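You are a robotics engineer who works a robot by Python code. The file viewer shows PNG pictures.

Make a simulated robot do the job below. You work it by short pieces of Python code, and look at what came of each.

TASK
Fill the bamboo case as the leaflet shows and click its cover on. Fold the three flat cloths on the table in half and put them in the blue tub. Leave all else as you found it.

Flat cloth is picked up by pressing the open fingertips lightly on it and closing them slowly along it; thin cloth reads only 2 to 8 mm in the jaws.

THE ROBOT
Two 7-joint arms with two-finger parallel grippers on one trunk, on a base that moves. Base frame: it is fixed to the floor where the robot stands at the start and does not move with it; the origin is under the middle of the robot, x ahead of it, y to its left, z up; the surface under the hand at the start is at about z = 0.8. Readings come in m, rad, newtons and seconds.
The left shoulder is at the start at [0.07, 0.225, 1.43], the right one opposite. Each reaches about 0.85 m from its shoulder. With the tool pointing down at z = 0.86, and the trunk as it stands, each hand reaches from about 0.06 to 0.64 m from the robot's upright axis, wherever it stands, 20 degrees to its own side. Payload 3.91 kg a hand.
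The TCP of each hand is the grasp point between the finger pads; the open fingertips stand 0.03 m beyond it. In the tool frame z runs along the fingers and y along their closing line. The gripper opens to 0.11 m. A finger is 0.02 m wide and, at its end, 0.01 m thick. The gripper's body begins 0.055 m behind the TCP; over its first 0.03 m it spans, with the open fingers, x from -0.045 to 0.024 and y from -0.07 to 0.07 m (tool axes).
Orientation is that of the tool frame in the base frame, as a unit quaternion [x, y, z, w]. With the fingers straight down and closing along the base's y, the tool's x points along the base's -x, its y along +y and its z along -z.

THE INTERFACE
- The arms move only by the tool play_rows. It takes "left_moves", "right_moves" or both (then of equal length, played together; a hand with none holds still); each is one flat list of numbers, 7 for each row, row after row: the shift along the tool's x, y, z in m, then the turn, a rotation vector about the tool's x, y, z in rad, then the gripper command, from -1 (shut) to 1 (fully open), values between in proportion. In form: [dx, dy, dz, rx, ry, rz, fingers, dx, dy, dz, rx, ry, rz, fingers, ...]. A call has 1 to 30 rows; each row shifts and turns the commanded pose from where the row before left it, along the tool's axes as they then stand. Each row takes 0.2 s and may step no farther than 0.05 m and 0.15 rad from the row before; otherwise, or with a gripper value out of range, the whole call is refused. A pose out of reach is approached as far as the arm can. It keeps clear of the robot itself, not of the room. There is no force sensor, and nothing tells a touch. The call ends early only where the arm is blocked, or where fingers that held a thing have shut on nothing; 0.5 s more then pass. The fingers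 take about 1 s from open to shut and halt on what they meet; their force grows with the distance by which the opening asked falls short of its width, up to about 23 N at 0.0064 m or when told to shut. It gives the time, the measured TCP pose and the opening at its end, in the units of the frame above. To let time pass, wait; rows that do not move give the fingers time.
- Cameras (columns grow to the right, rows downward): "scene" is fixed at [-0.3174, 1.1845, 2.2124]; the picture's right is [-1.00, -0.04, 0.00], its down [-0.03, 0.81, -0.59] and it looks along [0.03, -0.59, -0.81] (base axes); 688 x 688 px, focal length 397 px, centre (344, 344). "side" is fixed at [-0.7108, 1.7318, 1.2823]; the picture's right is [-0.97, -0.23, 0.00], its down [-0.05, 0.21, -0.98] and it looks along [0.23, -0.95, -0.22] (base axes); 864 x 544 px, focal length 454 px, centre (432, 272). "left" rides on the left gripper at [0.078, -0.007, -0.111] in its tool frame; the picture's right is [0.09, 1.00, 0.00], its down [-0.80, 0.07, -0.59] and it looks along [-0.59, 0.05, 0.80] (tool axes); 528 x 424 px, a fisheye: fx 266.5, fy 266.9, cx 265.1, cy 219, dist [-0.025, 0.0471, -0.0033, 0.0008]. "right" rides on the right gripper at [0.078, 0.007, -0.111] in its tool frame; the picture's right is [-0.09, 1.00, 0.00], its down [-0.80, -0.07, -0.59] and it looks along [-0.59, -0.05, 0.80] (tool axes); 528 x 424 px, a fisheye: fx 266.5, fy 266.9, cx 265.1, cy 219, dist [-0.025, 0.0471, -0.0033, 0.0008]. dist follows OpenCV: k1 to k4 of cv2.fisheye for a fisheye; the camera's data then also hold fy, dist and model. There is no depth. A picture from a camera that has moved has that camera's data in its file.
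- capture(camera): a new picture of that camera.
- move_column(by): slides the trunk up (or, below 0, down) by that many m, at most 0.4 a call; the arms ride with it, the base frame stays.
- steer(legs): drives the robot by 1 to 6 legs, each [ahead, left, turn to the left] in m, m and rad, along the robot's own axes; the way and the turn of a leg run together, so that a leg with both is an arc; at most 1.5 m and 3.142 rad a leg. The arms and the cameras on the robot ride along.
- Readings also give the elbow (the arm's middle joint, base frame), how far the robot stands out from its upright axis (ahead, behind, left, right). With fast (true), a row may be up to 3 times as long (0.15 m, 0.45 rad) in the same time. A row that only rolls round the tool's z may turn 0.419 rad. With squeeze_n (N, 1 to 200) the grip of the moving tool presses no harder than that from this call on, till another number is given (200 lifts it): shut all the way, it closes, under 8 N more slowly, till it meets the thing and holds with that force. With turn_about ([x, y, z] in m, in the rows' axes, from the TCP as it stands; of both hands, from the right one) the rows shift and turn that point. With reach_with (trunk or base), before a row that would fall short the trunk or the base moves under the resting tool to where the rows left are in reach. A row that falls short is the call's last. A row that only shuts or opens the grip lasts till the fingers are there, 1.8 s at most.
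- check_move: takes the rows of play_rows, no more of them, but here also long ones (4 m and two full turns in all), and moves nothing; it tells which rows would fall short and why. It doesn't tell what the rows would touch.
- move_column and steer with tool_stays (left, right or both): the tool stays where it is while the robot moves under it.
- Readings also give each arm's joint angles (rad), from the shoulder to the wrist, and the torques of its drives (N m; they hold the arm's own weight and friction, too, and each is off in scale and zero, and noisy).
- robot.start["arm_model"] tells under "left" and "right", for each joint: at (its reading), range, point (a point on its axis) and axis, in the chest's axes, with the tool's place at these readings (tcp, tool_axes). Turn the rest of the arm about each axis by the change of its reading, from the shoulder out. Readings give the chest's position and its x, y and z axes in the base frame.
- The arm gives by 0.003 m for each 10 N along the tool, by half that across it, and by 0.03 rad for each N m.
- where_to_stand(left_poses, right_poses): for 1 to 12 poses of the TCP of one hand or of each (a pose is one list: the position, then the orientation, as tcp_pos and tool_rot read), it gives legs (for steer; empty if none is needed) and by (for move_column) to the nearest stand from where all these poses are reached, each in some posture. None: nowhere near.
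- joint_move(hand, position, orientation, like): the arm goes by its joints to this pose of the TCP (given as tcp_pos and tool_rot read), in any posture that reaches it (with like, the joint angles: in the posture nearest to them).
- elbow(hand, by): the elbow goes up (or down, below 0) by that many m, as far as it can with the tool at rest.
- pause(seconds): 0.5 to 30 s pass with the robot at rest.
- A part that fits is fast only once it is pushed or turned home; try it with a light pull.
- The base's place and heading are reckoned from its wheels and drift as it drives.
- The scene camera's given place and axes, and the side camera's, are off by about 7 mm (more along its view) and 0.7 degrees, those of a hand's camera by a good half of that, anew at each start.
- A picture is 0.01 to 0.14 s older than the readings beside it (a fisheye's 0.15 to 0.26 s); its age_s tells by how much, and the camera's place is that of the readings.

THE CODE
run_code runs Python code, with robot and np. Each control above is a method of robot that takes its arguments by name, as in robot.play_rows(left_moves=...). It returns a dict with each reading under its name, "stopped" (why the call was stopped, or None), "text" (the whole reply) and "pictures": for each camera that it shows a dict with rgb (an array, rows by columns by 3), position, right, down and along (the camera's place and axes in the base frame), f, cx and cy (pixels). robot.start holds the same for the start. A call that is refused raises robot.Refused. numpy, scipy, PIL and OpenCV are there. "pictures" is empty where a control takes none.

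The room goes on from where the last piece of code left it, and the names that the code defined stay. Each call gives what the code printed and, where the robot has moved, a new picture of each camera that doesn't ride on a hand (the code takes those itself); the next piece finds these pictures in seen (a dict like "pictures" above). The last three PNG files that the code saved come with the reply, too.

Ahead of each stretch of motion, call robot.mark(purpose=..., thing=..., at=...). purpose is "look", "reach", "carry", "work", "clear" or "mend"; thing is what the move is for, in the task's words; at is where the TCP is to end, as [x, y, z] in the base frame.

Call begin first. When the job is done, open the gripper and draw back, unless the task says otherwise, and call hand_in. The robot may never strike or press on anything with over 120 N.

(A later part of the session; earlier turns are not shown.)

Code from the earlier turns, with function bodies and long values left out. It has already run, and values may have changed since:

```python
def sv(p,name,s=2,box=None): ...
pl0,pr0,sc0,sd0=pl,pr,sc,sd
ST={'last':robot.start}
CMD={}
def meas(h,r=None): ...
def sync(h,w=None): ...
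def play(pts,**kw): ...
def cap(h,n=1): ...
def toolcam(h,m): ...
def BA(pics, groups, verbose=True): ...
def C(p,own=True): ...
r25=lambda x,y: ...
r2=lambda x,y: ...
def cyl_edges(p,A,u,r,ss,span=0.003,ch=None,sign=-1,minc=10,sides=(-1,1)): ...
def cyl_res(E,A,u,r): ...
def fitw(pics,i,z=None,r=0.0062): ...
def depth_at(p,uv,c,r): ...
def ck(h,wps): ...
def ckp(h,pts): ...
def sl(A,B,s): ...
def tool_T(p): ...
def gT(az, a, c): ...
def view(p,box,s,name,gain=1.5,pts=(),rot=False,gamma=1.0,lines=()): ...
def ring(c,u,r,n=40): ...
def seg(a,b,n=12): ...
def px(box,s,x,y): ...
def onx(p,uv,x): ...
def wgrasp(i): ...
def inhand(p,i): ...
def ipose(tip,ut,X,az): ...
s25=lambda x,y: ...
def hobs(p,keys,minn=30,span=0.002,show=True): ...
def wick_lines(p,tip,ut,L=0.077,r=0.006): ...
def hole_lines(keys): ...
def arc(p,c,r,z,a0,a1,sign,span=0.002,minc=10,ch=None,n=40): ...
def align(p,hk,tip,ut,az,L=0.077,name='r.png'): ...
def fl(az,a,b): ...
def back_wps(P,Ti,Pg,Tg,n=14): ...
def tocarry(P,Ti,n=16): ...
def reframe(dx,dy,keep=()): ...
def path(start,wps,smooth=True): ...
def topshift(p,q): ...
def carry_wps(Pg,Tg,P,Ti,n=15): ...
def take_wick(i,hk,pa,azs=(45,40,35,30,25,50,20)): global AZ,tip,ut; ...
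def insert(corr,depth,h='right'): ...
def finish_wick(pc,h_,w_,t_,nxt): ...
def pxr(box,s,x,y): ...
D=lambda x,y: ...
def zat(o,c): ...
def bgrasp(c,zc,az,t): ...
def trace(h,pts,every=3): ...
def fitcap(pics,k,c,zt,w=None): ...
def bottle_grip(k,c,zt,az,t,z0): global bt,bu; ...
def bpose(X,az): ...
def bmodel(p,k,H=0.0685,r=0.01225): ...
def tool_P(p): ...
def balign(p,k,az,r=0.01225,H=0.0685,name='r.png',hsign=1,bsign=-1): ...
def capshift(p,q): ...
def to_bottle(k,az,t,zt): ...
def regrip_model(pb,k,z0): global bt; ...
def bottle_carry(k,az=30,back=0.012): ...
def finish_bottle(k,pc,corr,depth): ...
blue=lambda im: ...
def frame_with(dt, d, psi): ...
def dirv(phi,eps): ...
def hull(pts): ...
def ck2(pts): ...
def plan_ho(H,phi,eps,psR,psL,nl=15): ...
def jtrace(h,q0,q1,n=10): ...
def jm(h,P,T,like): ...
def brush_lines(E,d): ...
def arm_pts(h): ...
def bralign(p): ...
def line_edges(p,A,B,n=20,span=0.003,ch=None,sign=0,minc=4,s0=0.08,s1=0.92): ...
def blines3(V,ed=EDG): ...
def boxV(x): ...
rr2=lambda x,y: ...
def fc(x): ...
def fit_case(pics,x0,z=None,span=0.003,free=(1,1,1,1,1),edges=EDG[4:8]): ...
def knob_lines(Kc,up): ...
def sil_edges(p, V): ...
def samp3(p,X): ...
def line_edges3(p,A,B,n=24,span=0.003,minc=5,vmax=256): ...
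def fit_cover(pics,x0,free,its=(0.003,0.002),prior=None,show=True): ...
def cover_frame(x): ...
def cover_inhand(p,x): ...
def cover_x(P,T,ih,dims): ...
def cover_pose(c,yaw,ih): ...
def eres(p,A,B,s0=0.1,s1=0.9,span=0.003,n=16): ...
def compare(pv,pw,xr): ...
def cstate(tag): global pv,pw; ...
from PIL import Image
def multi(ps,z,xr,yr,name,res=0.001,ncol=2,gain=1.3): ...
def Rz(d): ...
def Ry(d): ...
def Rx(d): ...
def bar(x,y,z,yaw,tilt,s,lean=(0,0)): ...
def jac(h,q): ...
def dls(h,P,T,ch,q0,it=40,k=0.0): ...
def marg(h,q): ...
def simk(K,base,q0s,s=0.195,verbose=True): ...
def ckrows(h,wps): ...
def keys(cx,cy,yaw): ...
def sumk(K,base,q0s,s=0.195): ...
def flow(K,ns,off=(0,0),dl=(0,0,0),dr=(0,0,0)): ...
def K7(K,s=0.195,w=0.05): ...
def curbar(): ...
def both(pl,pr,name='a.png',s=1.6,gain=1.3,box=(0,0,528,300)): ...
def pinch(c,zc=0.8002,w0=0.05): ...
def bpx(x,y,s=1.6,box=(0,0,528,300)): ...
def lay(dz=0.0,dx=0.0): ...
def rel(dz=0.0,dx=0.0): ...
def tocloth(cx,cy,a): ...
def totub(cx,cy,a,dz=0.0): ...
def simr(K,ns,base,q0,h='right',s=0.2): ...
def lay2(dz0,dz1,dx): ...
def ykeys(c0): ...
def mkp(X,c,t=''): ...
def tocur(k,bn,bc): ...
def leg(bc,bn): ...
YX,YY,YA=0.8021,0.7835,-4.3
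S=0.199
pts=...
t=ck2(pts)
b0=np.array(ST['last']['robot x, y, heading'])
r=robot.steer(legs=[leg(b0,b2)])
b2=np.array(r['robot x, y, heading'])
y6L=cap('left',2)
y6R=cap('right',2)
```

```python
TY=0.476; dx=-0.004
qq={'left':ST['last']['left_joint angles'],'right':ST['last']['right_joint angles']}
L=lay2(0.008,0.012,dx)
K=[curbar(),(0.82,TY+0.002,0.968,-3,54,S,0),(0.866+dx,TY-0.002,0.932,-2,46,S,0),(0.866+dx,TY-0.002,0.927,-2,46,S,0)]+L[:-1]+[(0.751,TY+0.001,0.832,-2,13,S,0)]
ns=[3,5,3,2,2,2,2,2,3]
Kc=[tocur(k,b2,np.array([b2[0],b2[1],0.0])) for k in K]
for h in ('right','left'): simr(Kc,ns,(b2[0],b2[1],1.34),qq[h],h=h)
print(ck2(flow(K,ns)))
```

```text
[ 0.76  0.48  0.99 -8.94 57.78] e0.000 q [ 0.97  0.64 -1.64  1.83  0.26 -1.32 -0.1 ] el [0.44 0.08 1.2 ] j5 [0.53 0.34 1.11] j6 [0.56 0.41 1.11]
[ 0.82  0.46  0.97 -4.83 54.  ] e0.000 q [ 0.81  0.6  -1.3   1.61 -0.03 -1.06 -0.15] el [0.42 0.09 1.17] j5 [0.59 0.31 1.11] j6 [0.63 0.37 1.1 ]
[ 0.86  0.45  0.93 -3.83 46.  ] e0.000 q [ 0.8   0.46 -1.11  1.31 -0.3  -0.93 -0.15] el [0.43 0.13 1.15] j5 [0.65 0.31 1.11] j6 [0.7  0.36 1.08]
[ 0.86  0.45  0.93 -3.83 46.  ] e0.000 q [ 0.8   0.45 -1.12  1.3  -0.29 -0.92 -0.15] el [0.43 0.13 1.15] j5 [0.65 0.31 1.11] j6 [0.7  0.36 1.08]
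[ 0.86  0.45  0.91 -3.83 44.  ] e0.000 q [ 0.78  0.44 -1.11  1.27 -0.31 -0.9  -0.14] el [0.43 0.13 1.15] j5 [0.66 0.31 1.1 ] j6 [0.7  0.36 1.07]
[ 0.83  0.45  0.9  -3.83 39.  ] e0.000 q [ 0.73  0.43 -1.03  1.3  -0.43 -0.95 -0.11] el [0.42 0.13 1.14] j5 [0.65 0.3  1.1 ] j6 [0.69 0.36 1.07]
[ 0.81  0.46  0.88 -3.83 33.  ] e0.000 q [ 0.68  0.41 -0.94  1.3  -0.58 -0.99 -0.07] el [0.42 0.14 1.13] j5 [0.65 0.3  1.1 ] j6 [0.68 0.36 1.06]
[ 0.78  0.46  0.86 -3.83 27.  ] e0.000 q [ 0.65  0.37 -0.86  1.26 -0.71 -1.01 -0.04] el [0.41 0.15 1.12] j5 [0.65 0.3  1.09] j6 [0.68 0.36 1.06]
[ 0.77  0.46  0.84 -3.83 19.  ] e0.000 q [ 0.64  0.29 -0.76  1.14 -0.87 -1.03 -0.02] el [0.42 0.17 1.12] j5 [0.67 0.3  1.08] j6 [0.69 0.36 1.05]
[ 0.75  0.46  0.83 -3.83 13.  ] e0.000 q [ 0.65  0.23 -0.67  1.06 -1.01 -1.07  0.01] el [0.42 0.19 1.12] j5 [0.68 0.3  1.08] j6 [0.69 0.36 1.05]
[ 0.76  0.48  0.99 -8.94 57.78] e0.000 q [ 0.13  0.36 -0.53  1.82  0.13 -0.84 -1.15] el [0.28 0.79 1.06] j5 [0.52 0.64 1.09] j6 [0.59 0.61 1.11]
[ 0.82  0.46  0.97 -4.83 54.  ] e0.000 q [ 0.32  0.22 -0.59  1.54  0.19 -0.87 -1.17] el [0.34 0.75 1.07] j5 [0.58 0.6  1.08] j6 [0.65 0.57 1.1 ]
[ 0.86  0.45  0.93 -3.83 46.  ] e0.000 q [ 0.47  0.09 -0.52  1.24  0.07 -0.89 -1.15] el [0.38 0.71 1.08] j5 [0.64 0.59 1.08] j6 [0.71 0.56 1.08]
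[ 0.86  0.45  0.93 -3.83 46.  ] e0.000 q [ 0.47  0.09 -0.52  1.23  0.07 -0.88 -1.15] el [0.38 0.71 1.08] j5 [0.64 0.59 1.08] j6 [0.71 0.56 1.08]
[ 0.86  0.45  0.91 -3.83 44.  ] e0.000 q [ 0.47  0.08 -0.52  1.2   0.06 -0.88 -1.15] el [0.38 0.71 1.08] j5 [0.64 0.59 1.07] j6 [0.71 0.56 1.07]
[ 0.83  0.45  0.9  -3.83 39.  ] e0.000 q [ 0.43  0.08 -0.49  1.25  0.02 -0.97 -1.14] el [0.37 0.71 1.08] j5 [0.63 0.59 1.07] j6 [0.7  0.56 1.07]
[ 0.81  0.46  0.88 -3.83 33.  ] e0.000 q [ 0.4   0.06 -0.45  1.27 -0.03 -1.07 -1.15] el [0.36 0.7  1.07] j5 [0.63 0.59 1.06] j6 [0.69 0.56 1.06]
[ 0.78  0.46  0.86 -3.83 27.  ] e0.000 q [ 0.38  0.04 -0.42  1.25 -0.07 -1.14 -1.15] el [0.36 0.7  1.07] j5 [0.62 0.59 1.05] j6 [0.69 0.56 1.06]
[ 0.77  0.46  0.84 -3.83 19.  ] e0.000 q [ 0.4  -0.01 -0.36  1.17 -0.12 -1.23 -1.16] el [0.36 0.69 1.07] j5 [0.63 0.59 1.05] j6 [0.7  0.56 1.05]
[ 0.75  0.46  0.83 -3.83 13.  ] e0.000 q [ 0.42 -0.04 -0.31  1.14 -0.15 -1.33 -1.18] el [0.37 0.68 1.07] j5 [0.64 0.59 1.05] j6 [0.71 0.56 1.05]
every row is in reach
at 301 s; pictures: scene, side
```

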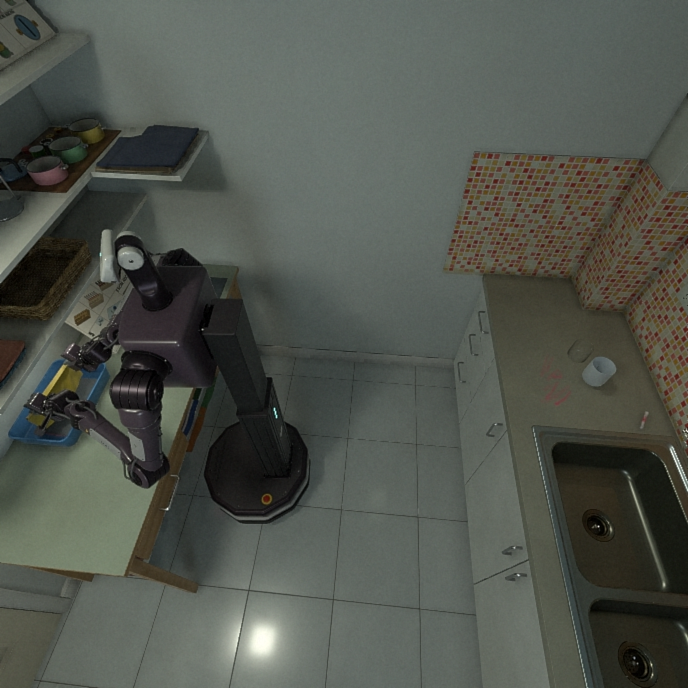

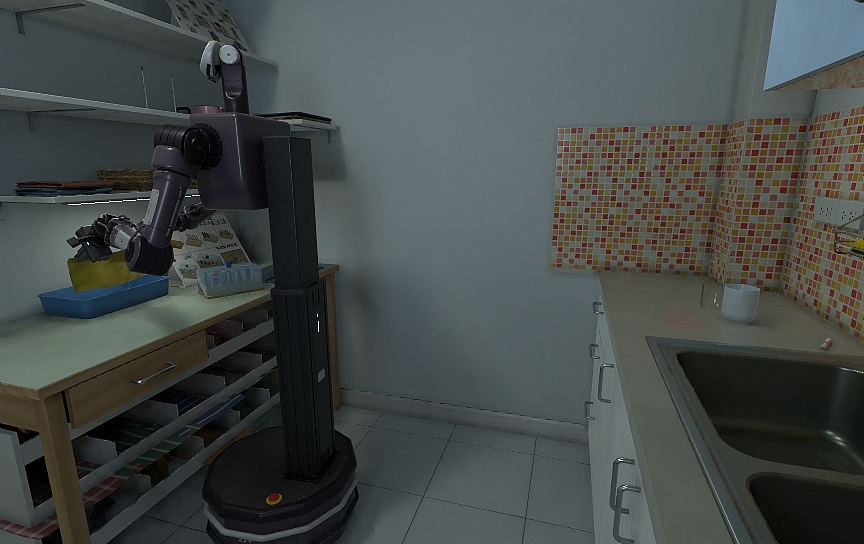

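```python
robot.mark(purpose='carry',thing='yellow cloth',at=[0.745,TY,0.861])
r=robot.elbow(hand='right',by=-0.10); ST['last']=r; print(r['right_joint angles'],r['right_elbow'],r['stopped'],r['right_tcp_pos'])
if r['right_elbow'][2]<1.14:
    pts=flow([curbar()]+K[1:],ns)
    t=ck2(pts); print(t,len(pts['left']))
    if 'every' in t:
        r=play(pts)
        y7L=cap('left',8); y7L['grp']=0; y7R=cap('right',8); y7R['grp']=0
        both(y7L,y7R,gain=1.5)
        view(y7L,(235,105,415,195),8,'b.png',gain=2.0,rot=True)
        view(y7R,(110,105,290,195),8,'c.png',gain=1.6,rot=True)
```

```text
[0.511, 0.44, -1.248, 1.766, 1.04, -1.126, -1.173] [0.383, 0.14, 1.099] None [0.7192, 0.4021, 1.0063]
every row is in reach 24
t 308.6 stopped None chest [0.1645 0.4683 1.3397] base [0.16, 0.4694, 0.032]
  left [0.7477 0.5768 0.8609] err mm [-0.   0.1 -0.3] rot err deg [ 0.07 -0.17 -0.11] w 0.0024 
    q [ 0.408 -0.028 -0.323  1.166 -0.183 -1.333 -1.14 ] el [0.358, 0.685, 1.072] tau [15.53, -2.26, 1.28, 9.1, 0.42, 0.13, 0.07]
  right [0.7411 0.3775 0.861 ] err mm [ 0.3 -0.3 -0.2] rot err deg [-0.11 -0.15  0.11] w 0.0024 
    q [ 0.356  0.023 -0.323  1.253 -0.215 -1.363 -0.977] el [0.359, 0.249, 1.065] tau [11.71, -1.13, 2.04, 11.04, 0.29, 0.2, -0.13]
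at 309 s; pictures: scene, side, a.png, b.png, c.png
```

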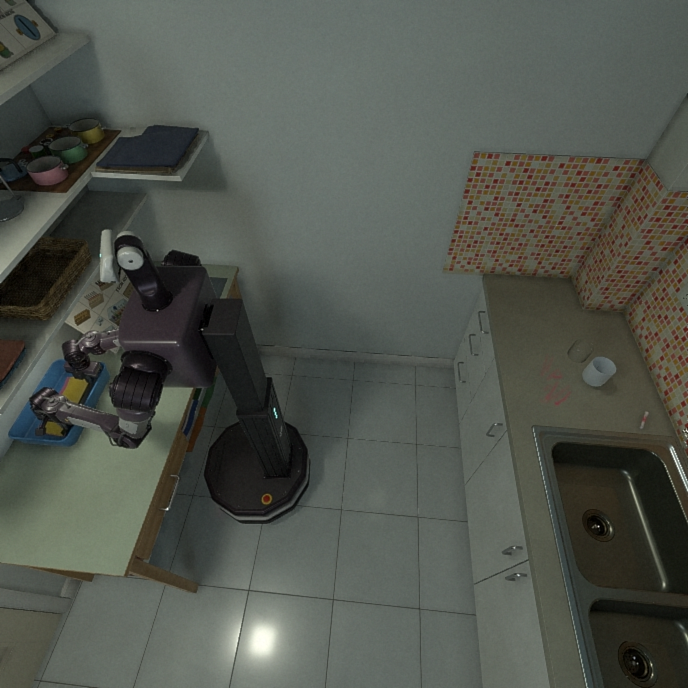

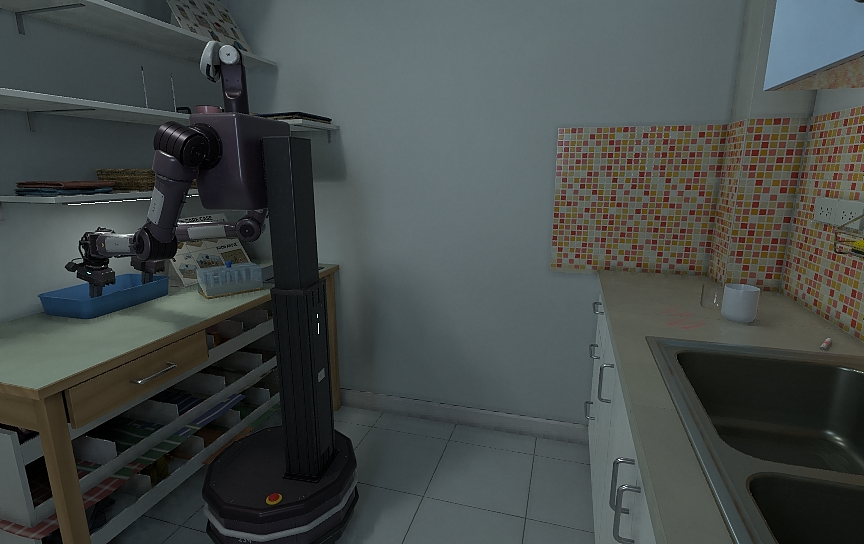

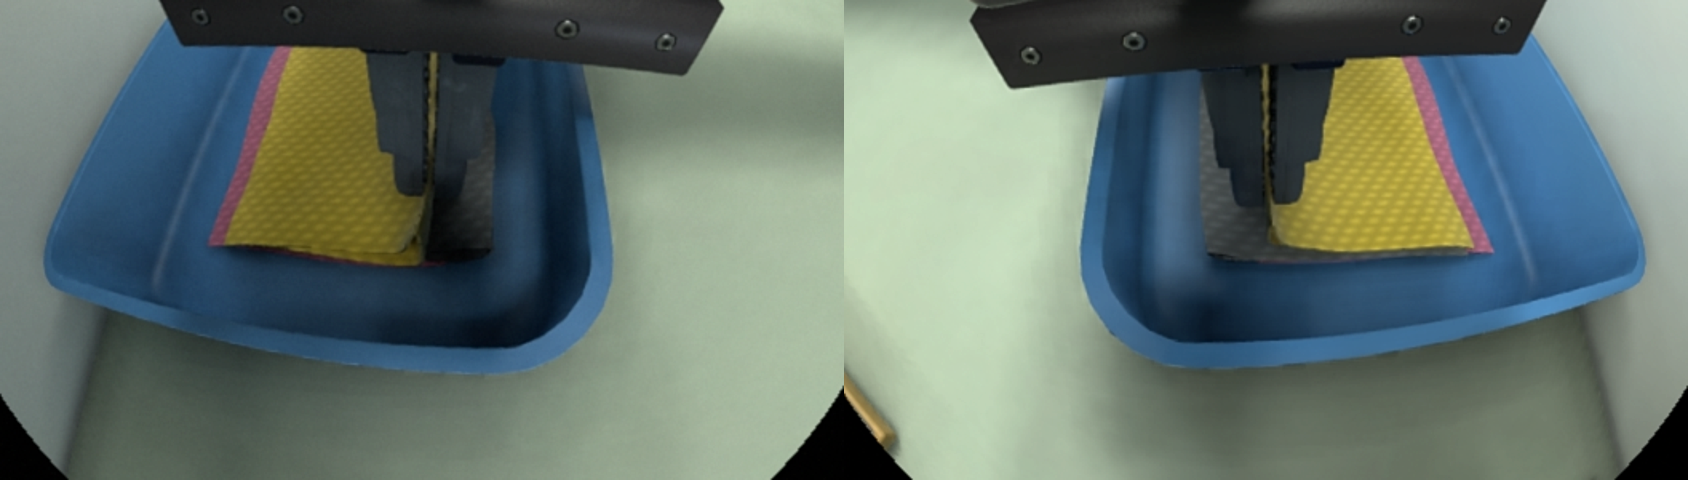

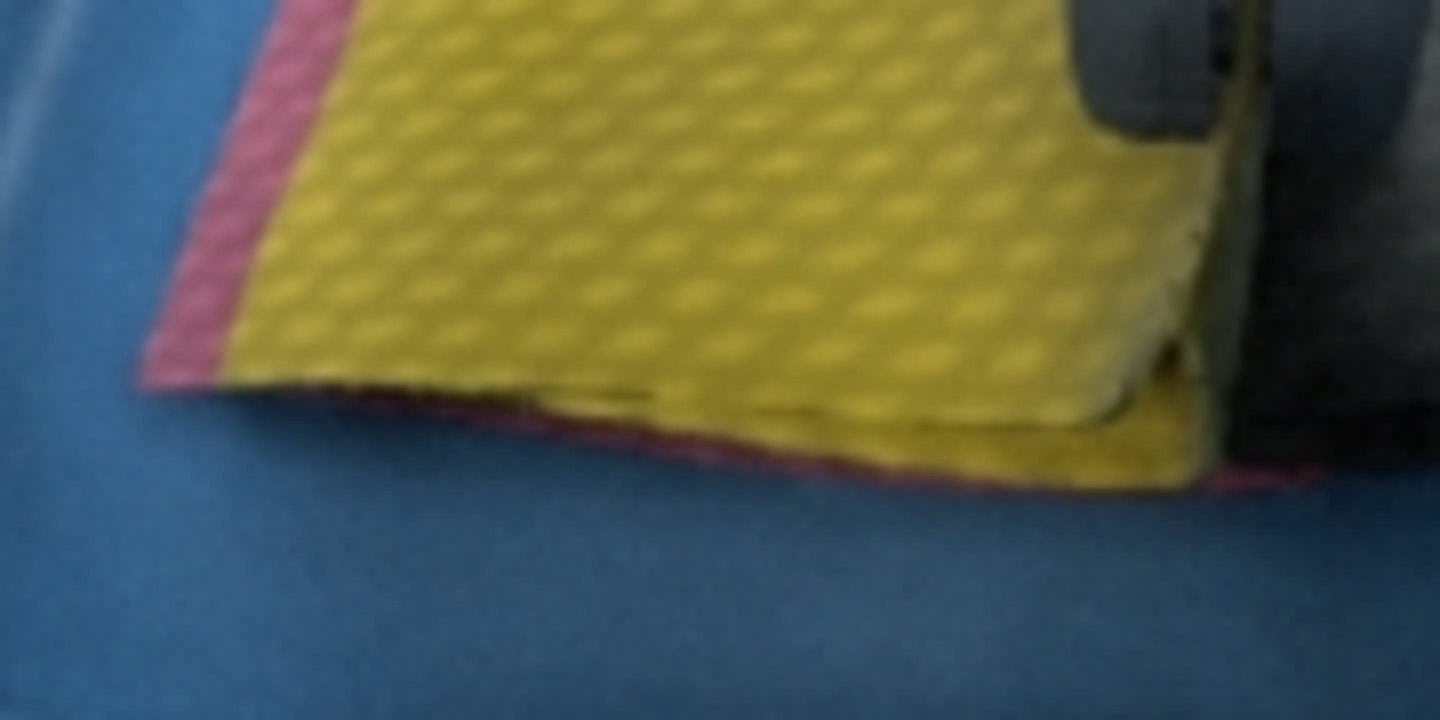

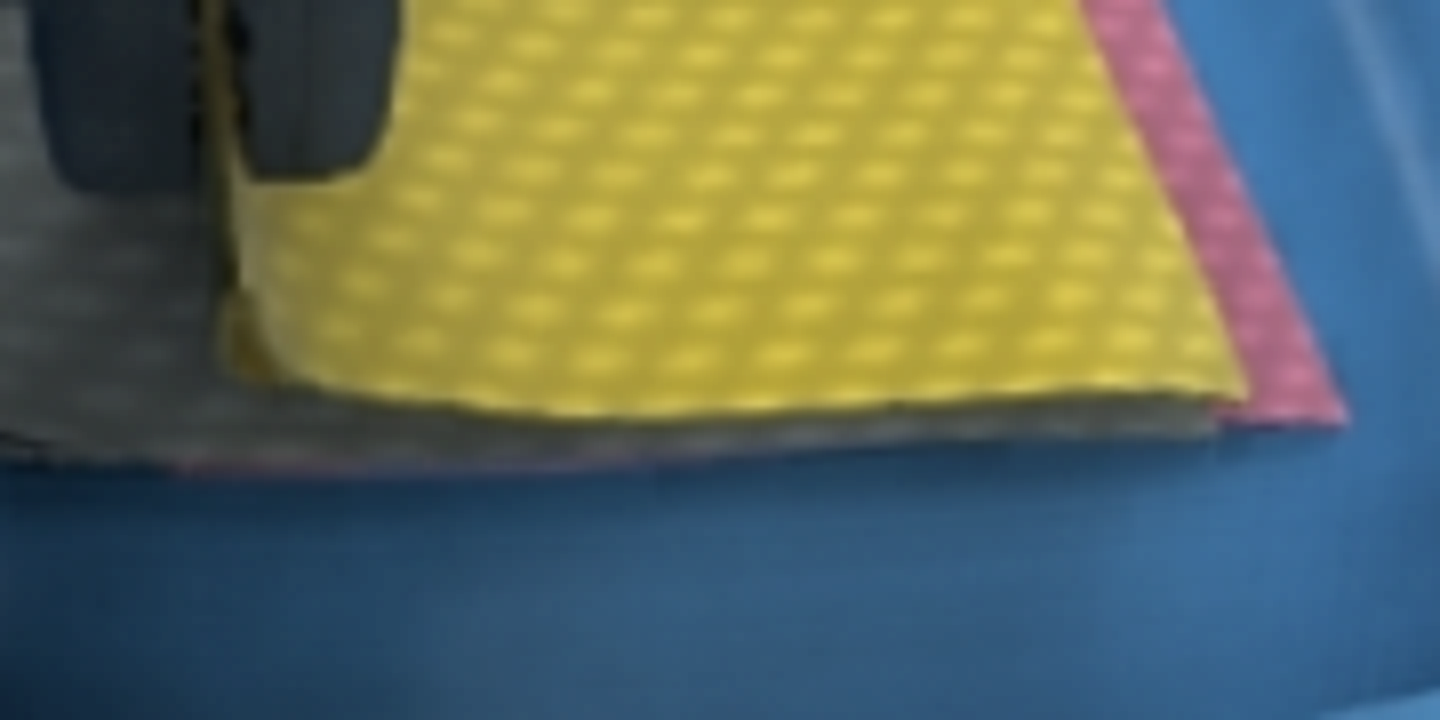

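```python
c=curbar()
K=[c,(0.751,TY+0.001,0.833,-2,13,S,0.03),(0.751,TY+0.001,0.837,-2,13,S,0.03),(0.754,TY+0.002,0.878,-2,24,S,0.034),(0.715,TY+0.006,0.93,-2,35,S,0.06),(0.65,TY+0.015,0.985,-2,38,0.21,0.11)]
pts=flow(K,[2,2,3,3,4])
t=ck2(pts); print(t,len(pts['left']))
if 'every' in t:
    robot.mark(purpose='clear',thing='yellow cloth',at=[0.632,TY+0.015,1.008])
    r=play(pts)
    y8L=cap('left',8); y8L['grp']=0; y8R=cap('right',8); y8R['grp']=0
    both(y8L,y8R,gain=1.4,s=1.7)
    multi([y8L,y8R],0.815,(0.66,0.93),(0.29,0.67),'c.png',res=0.0005,gain=1.4)
```

```text
every row is in reach 14
t 313.1 stopped None chest [0.1624 0.4683 1.3395] base [0.1599, 0.4694, 0.032]
  left [0.6348 0.5973 1.0088] err mm [-0.4  0.7  0.2] rot err deg [-0.08 -0.05  0.  ] w 0.1096 
    q [-0.002  0.405 -0.534  2.135  0.056 -1.344 -1.023] el [0.234, 0.805, 1.06] tau [9.02, 0.27, 2.93, 8.25, 0.56, 0.63, 0.08]
  right [0.6269 0.3872 1.0085] err mm [-1.   0.5 -0.1] rot err deg [-0.34 -0.04  0.25] w 0.1099 
    q [ 0.229  0.583 -0.853  2.138  0.131 -1.463 -0.661] el [0.314, 0.096, 1.091] tau [8.11, 0.91, 5.74, 8.93, 0.71, 0.54, -0.08]
at 313 s; pictures: scene, side, a.png, c.png
```

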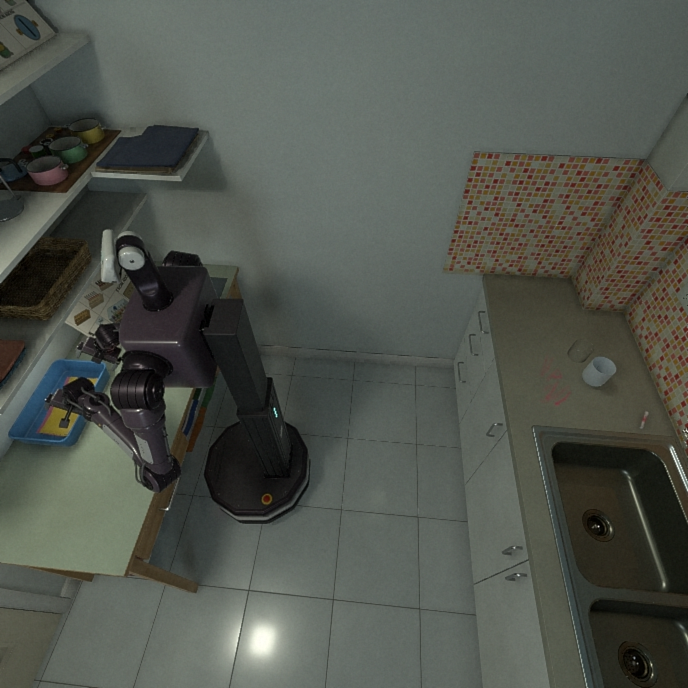

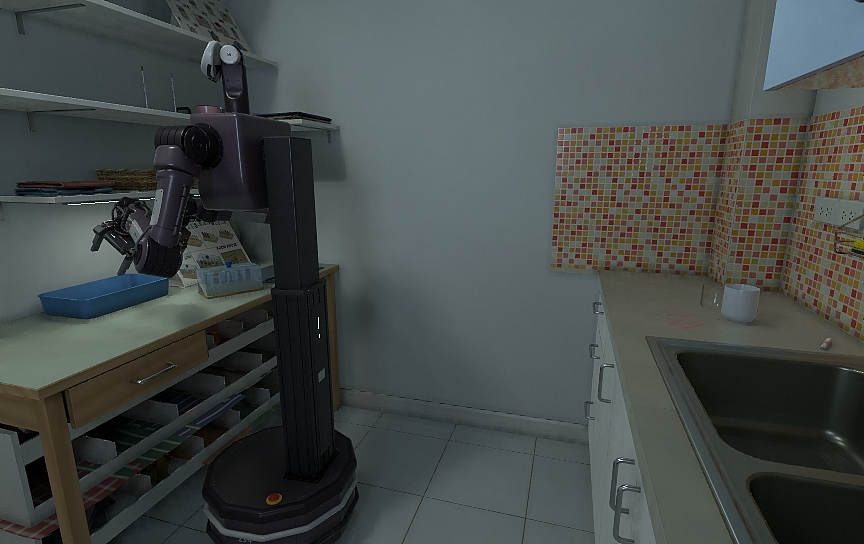

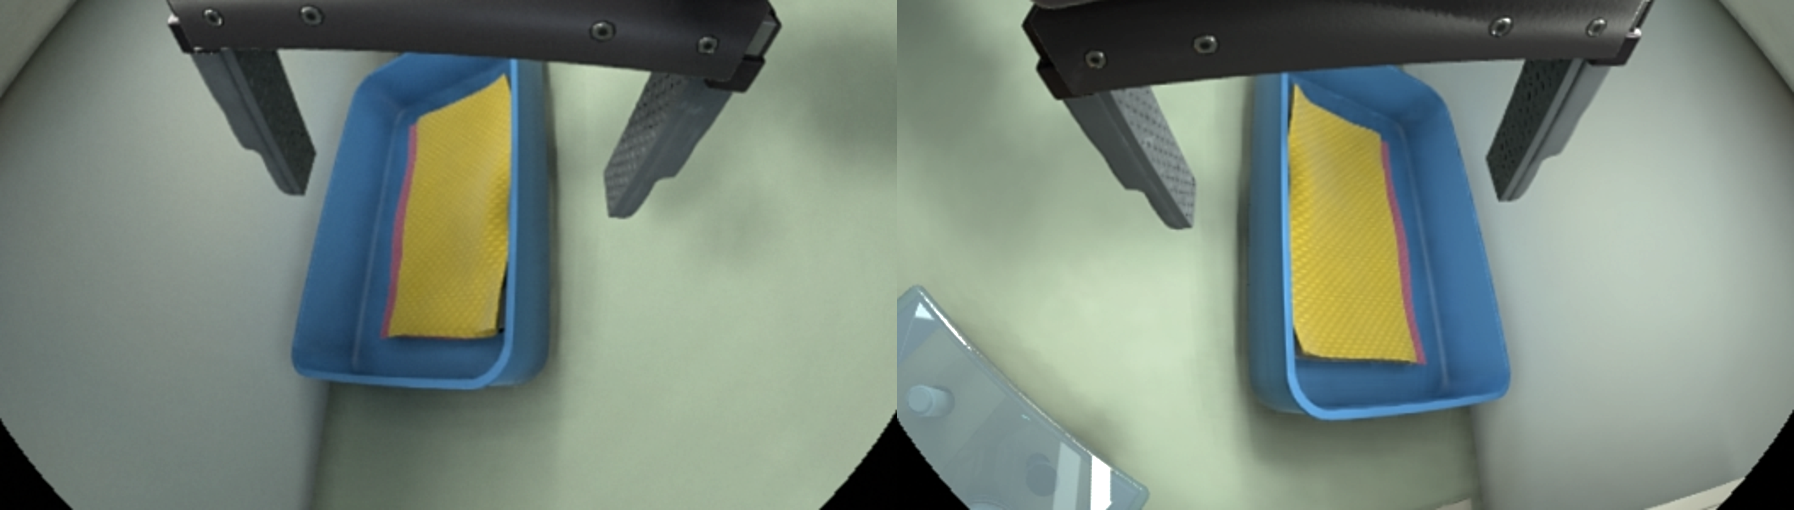

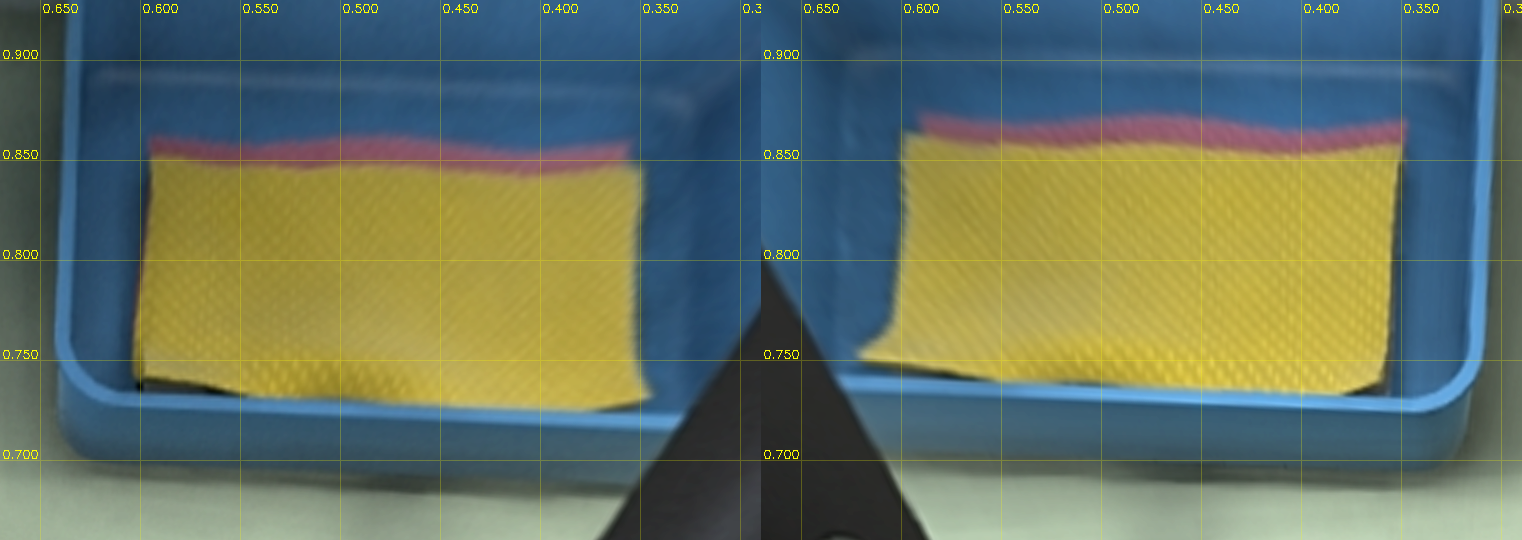

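```python
def avg(n,k=6):
    ps=[robot.capture(camera=n)['pictures'][n] for i in range(k)]
    p=dict(ps[0]); p['rgb']=np.mean([q['rgb'].astype(float) for q in ps],0).astype(np.uint8); return p
scE,sdE=avg('scene'),avg('side')
def pair(a,b,box,s,name,g=1.6):
    ims=[np.array(Image.fromarray(np.clip(p['rgb'][box[1]:box[3],box[0]:box[2]].astype(float)*g,0,255).astype(np.uint8)).resize((int((box[2]-box[0])*s),int((box[3]-box[1])*s)),Image.LANCZOS)) for p in (a,b)]
    Image.fromarray(np.hstack(ims)).save(name)
pair(sc0,scE,(0,0,300,620),2.2,'a.png')
pair(sd0,sdE,(0,80,360,430),2.4,'b.png')
sv(sdE,'c.png',s=10,box=(165,235,295,310))
```

```text
at 313 s; pictures: a.png, b.png, c.png
```

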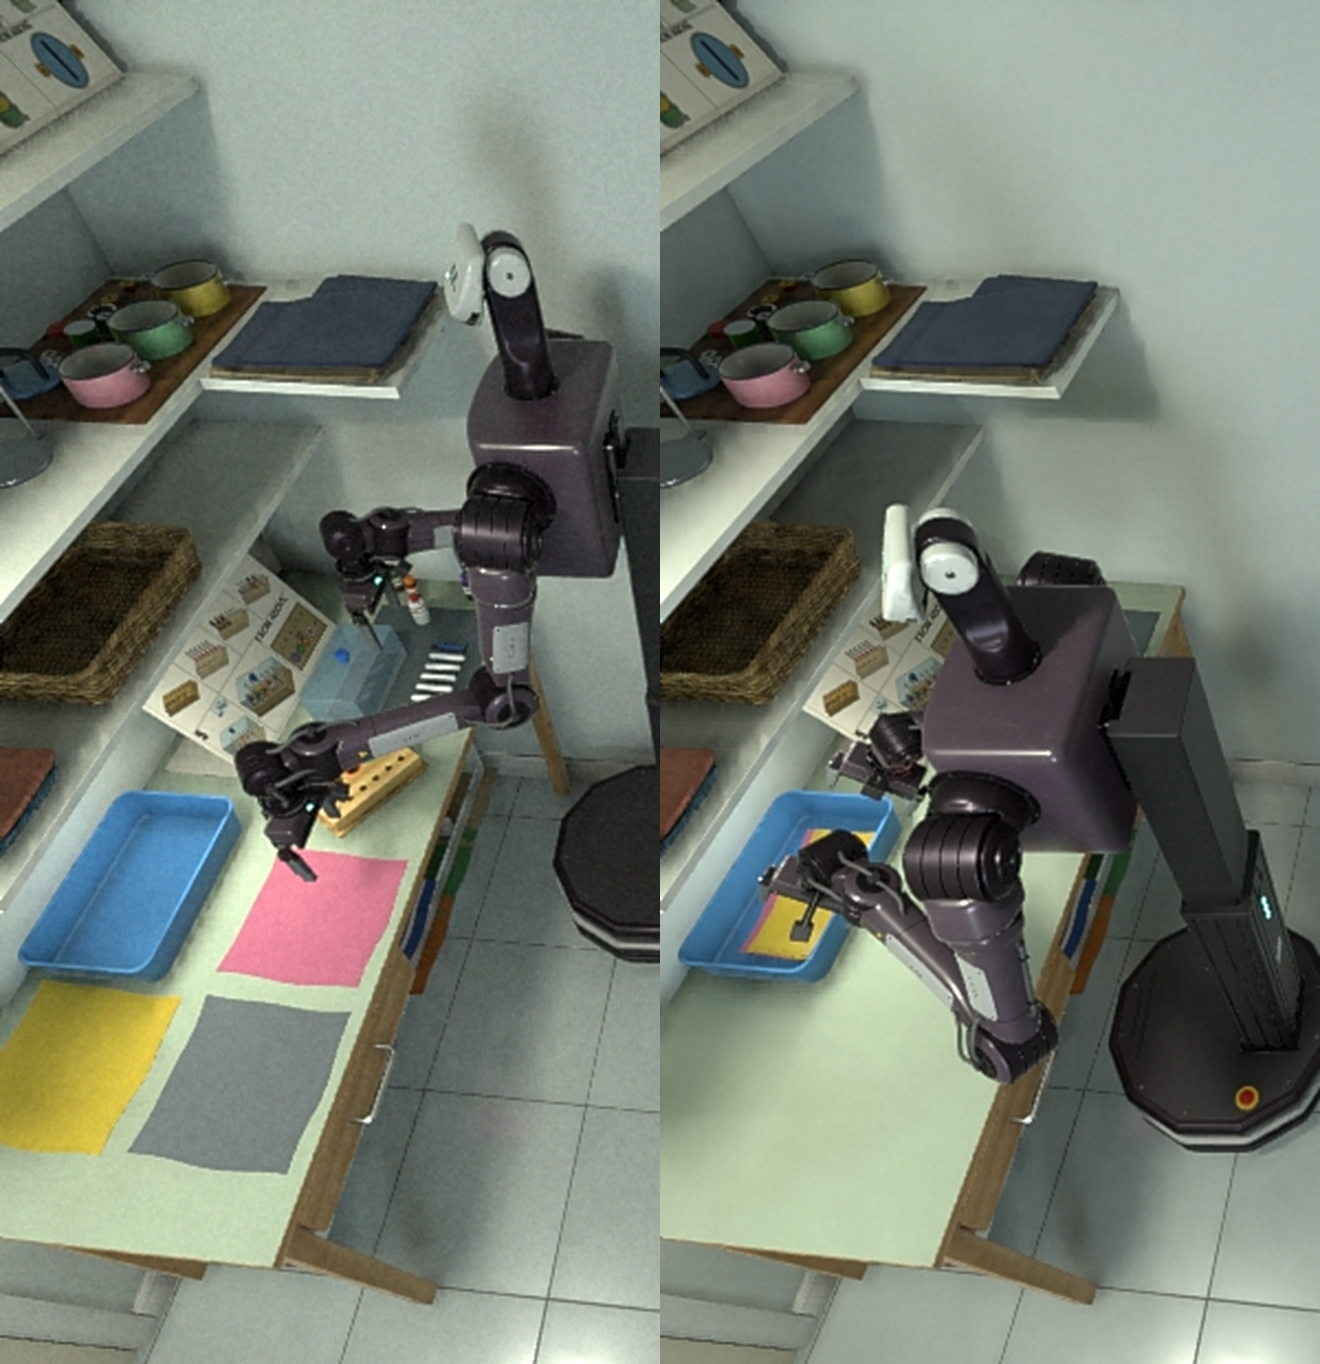

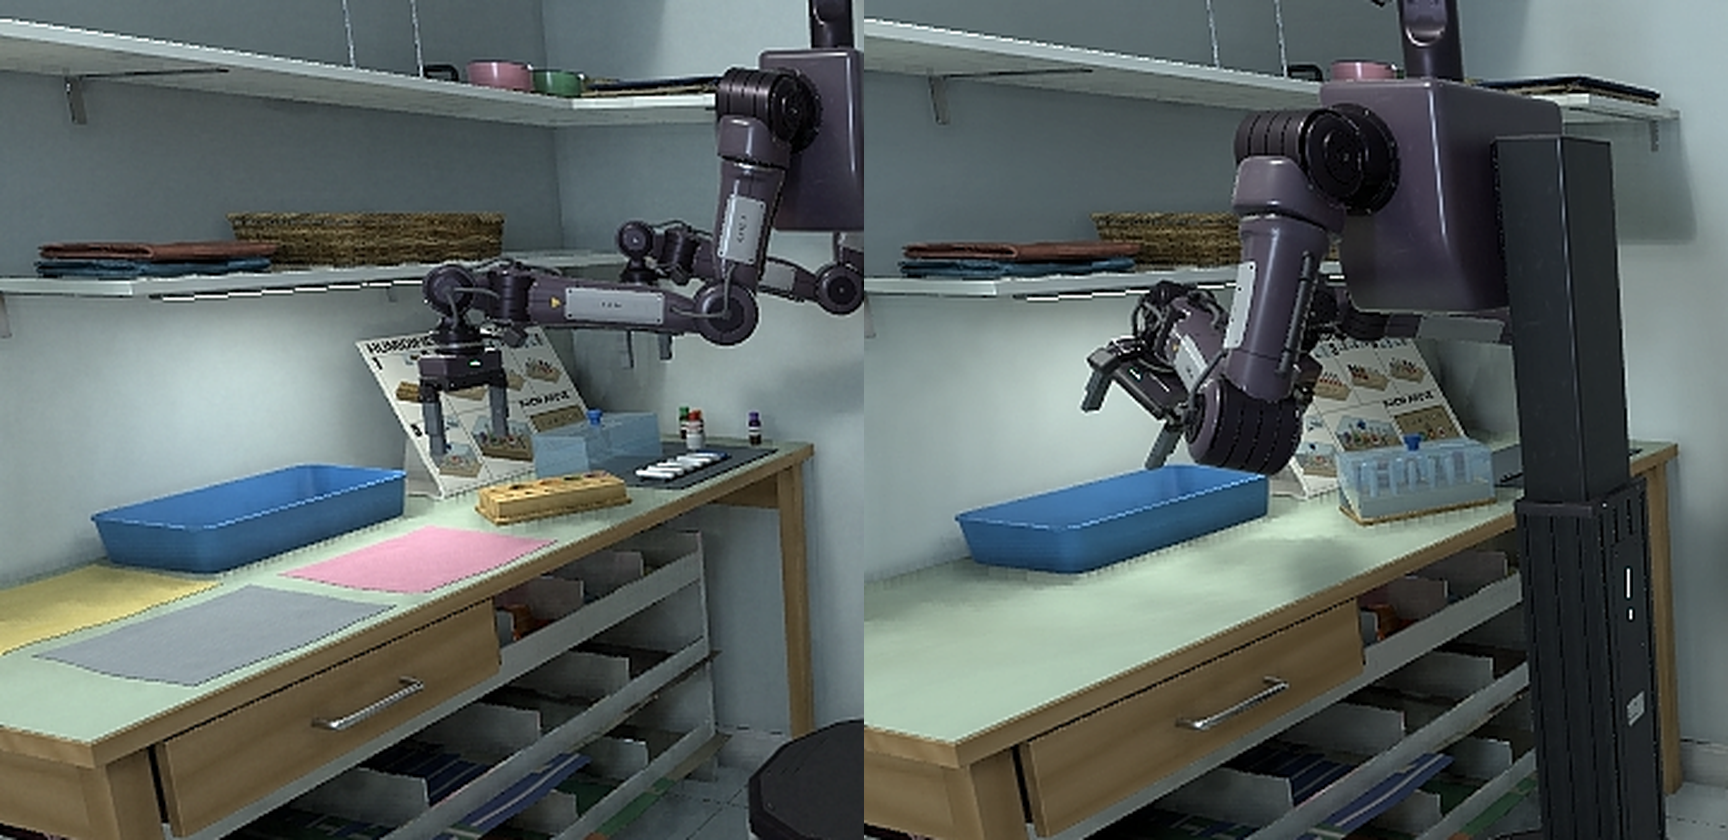

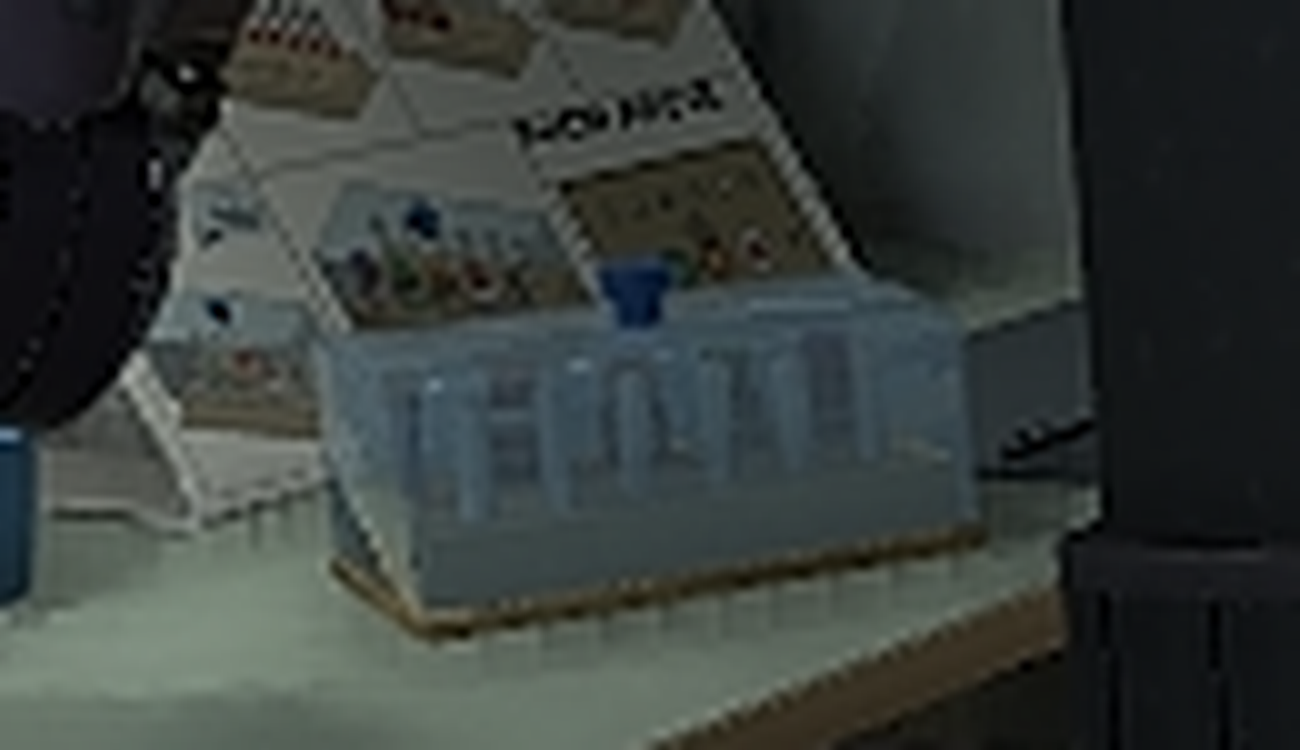

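Request:
hand_in()

```text
Handed in.
```

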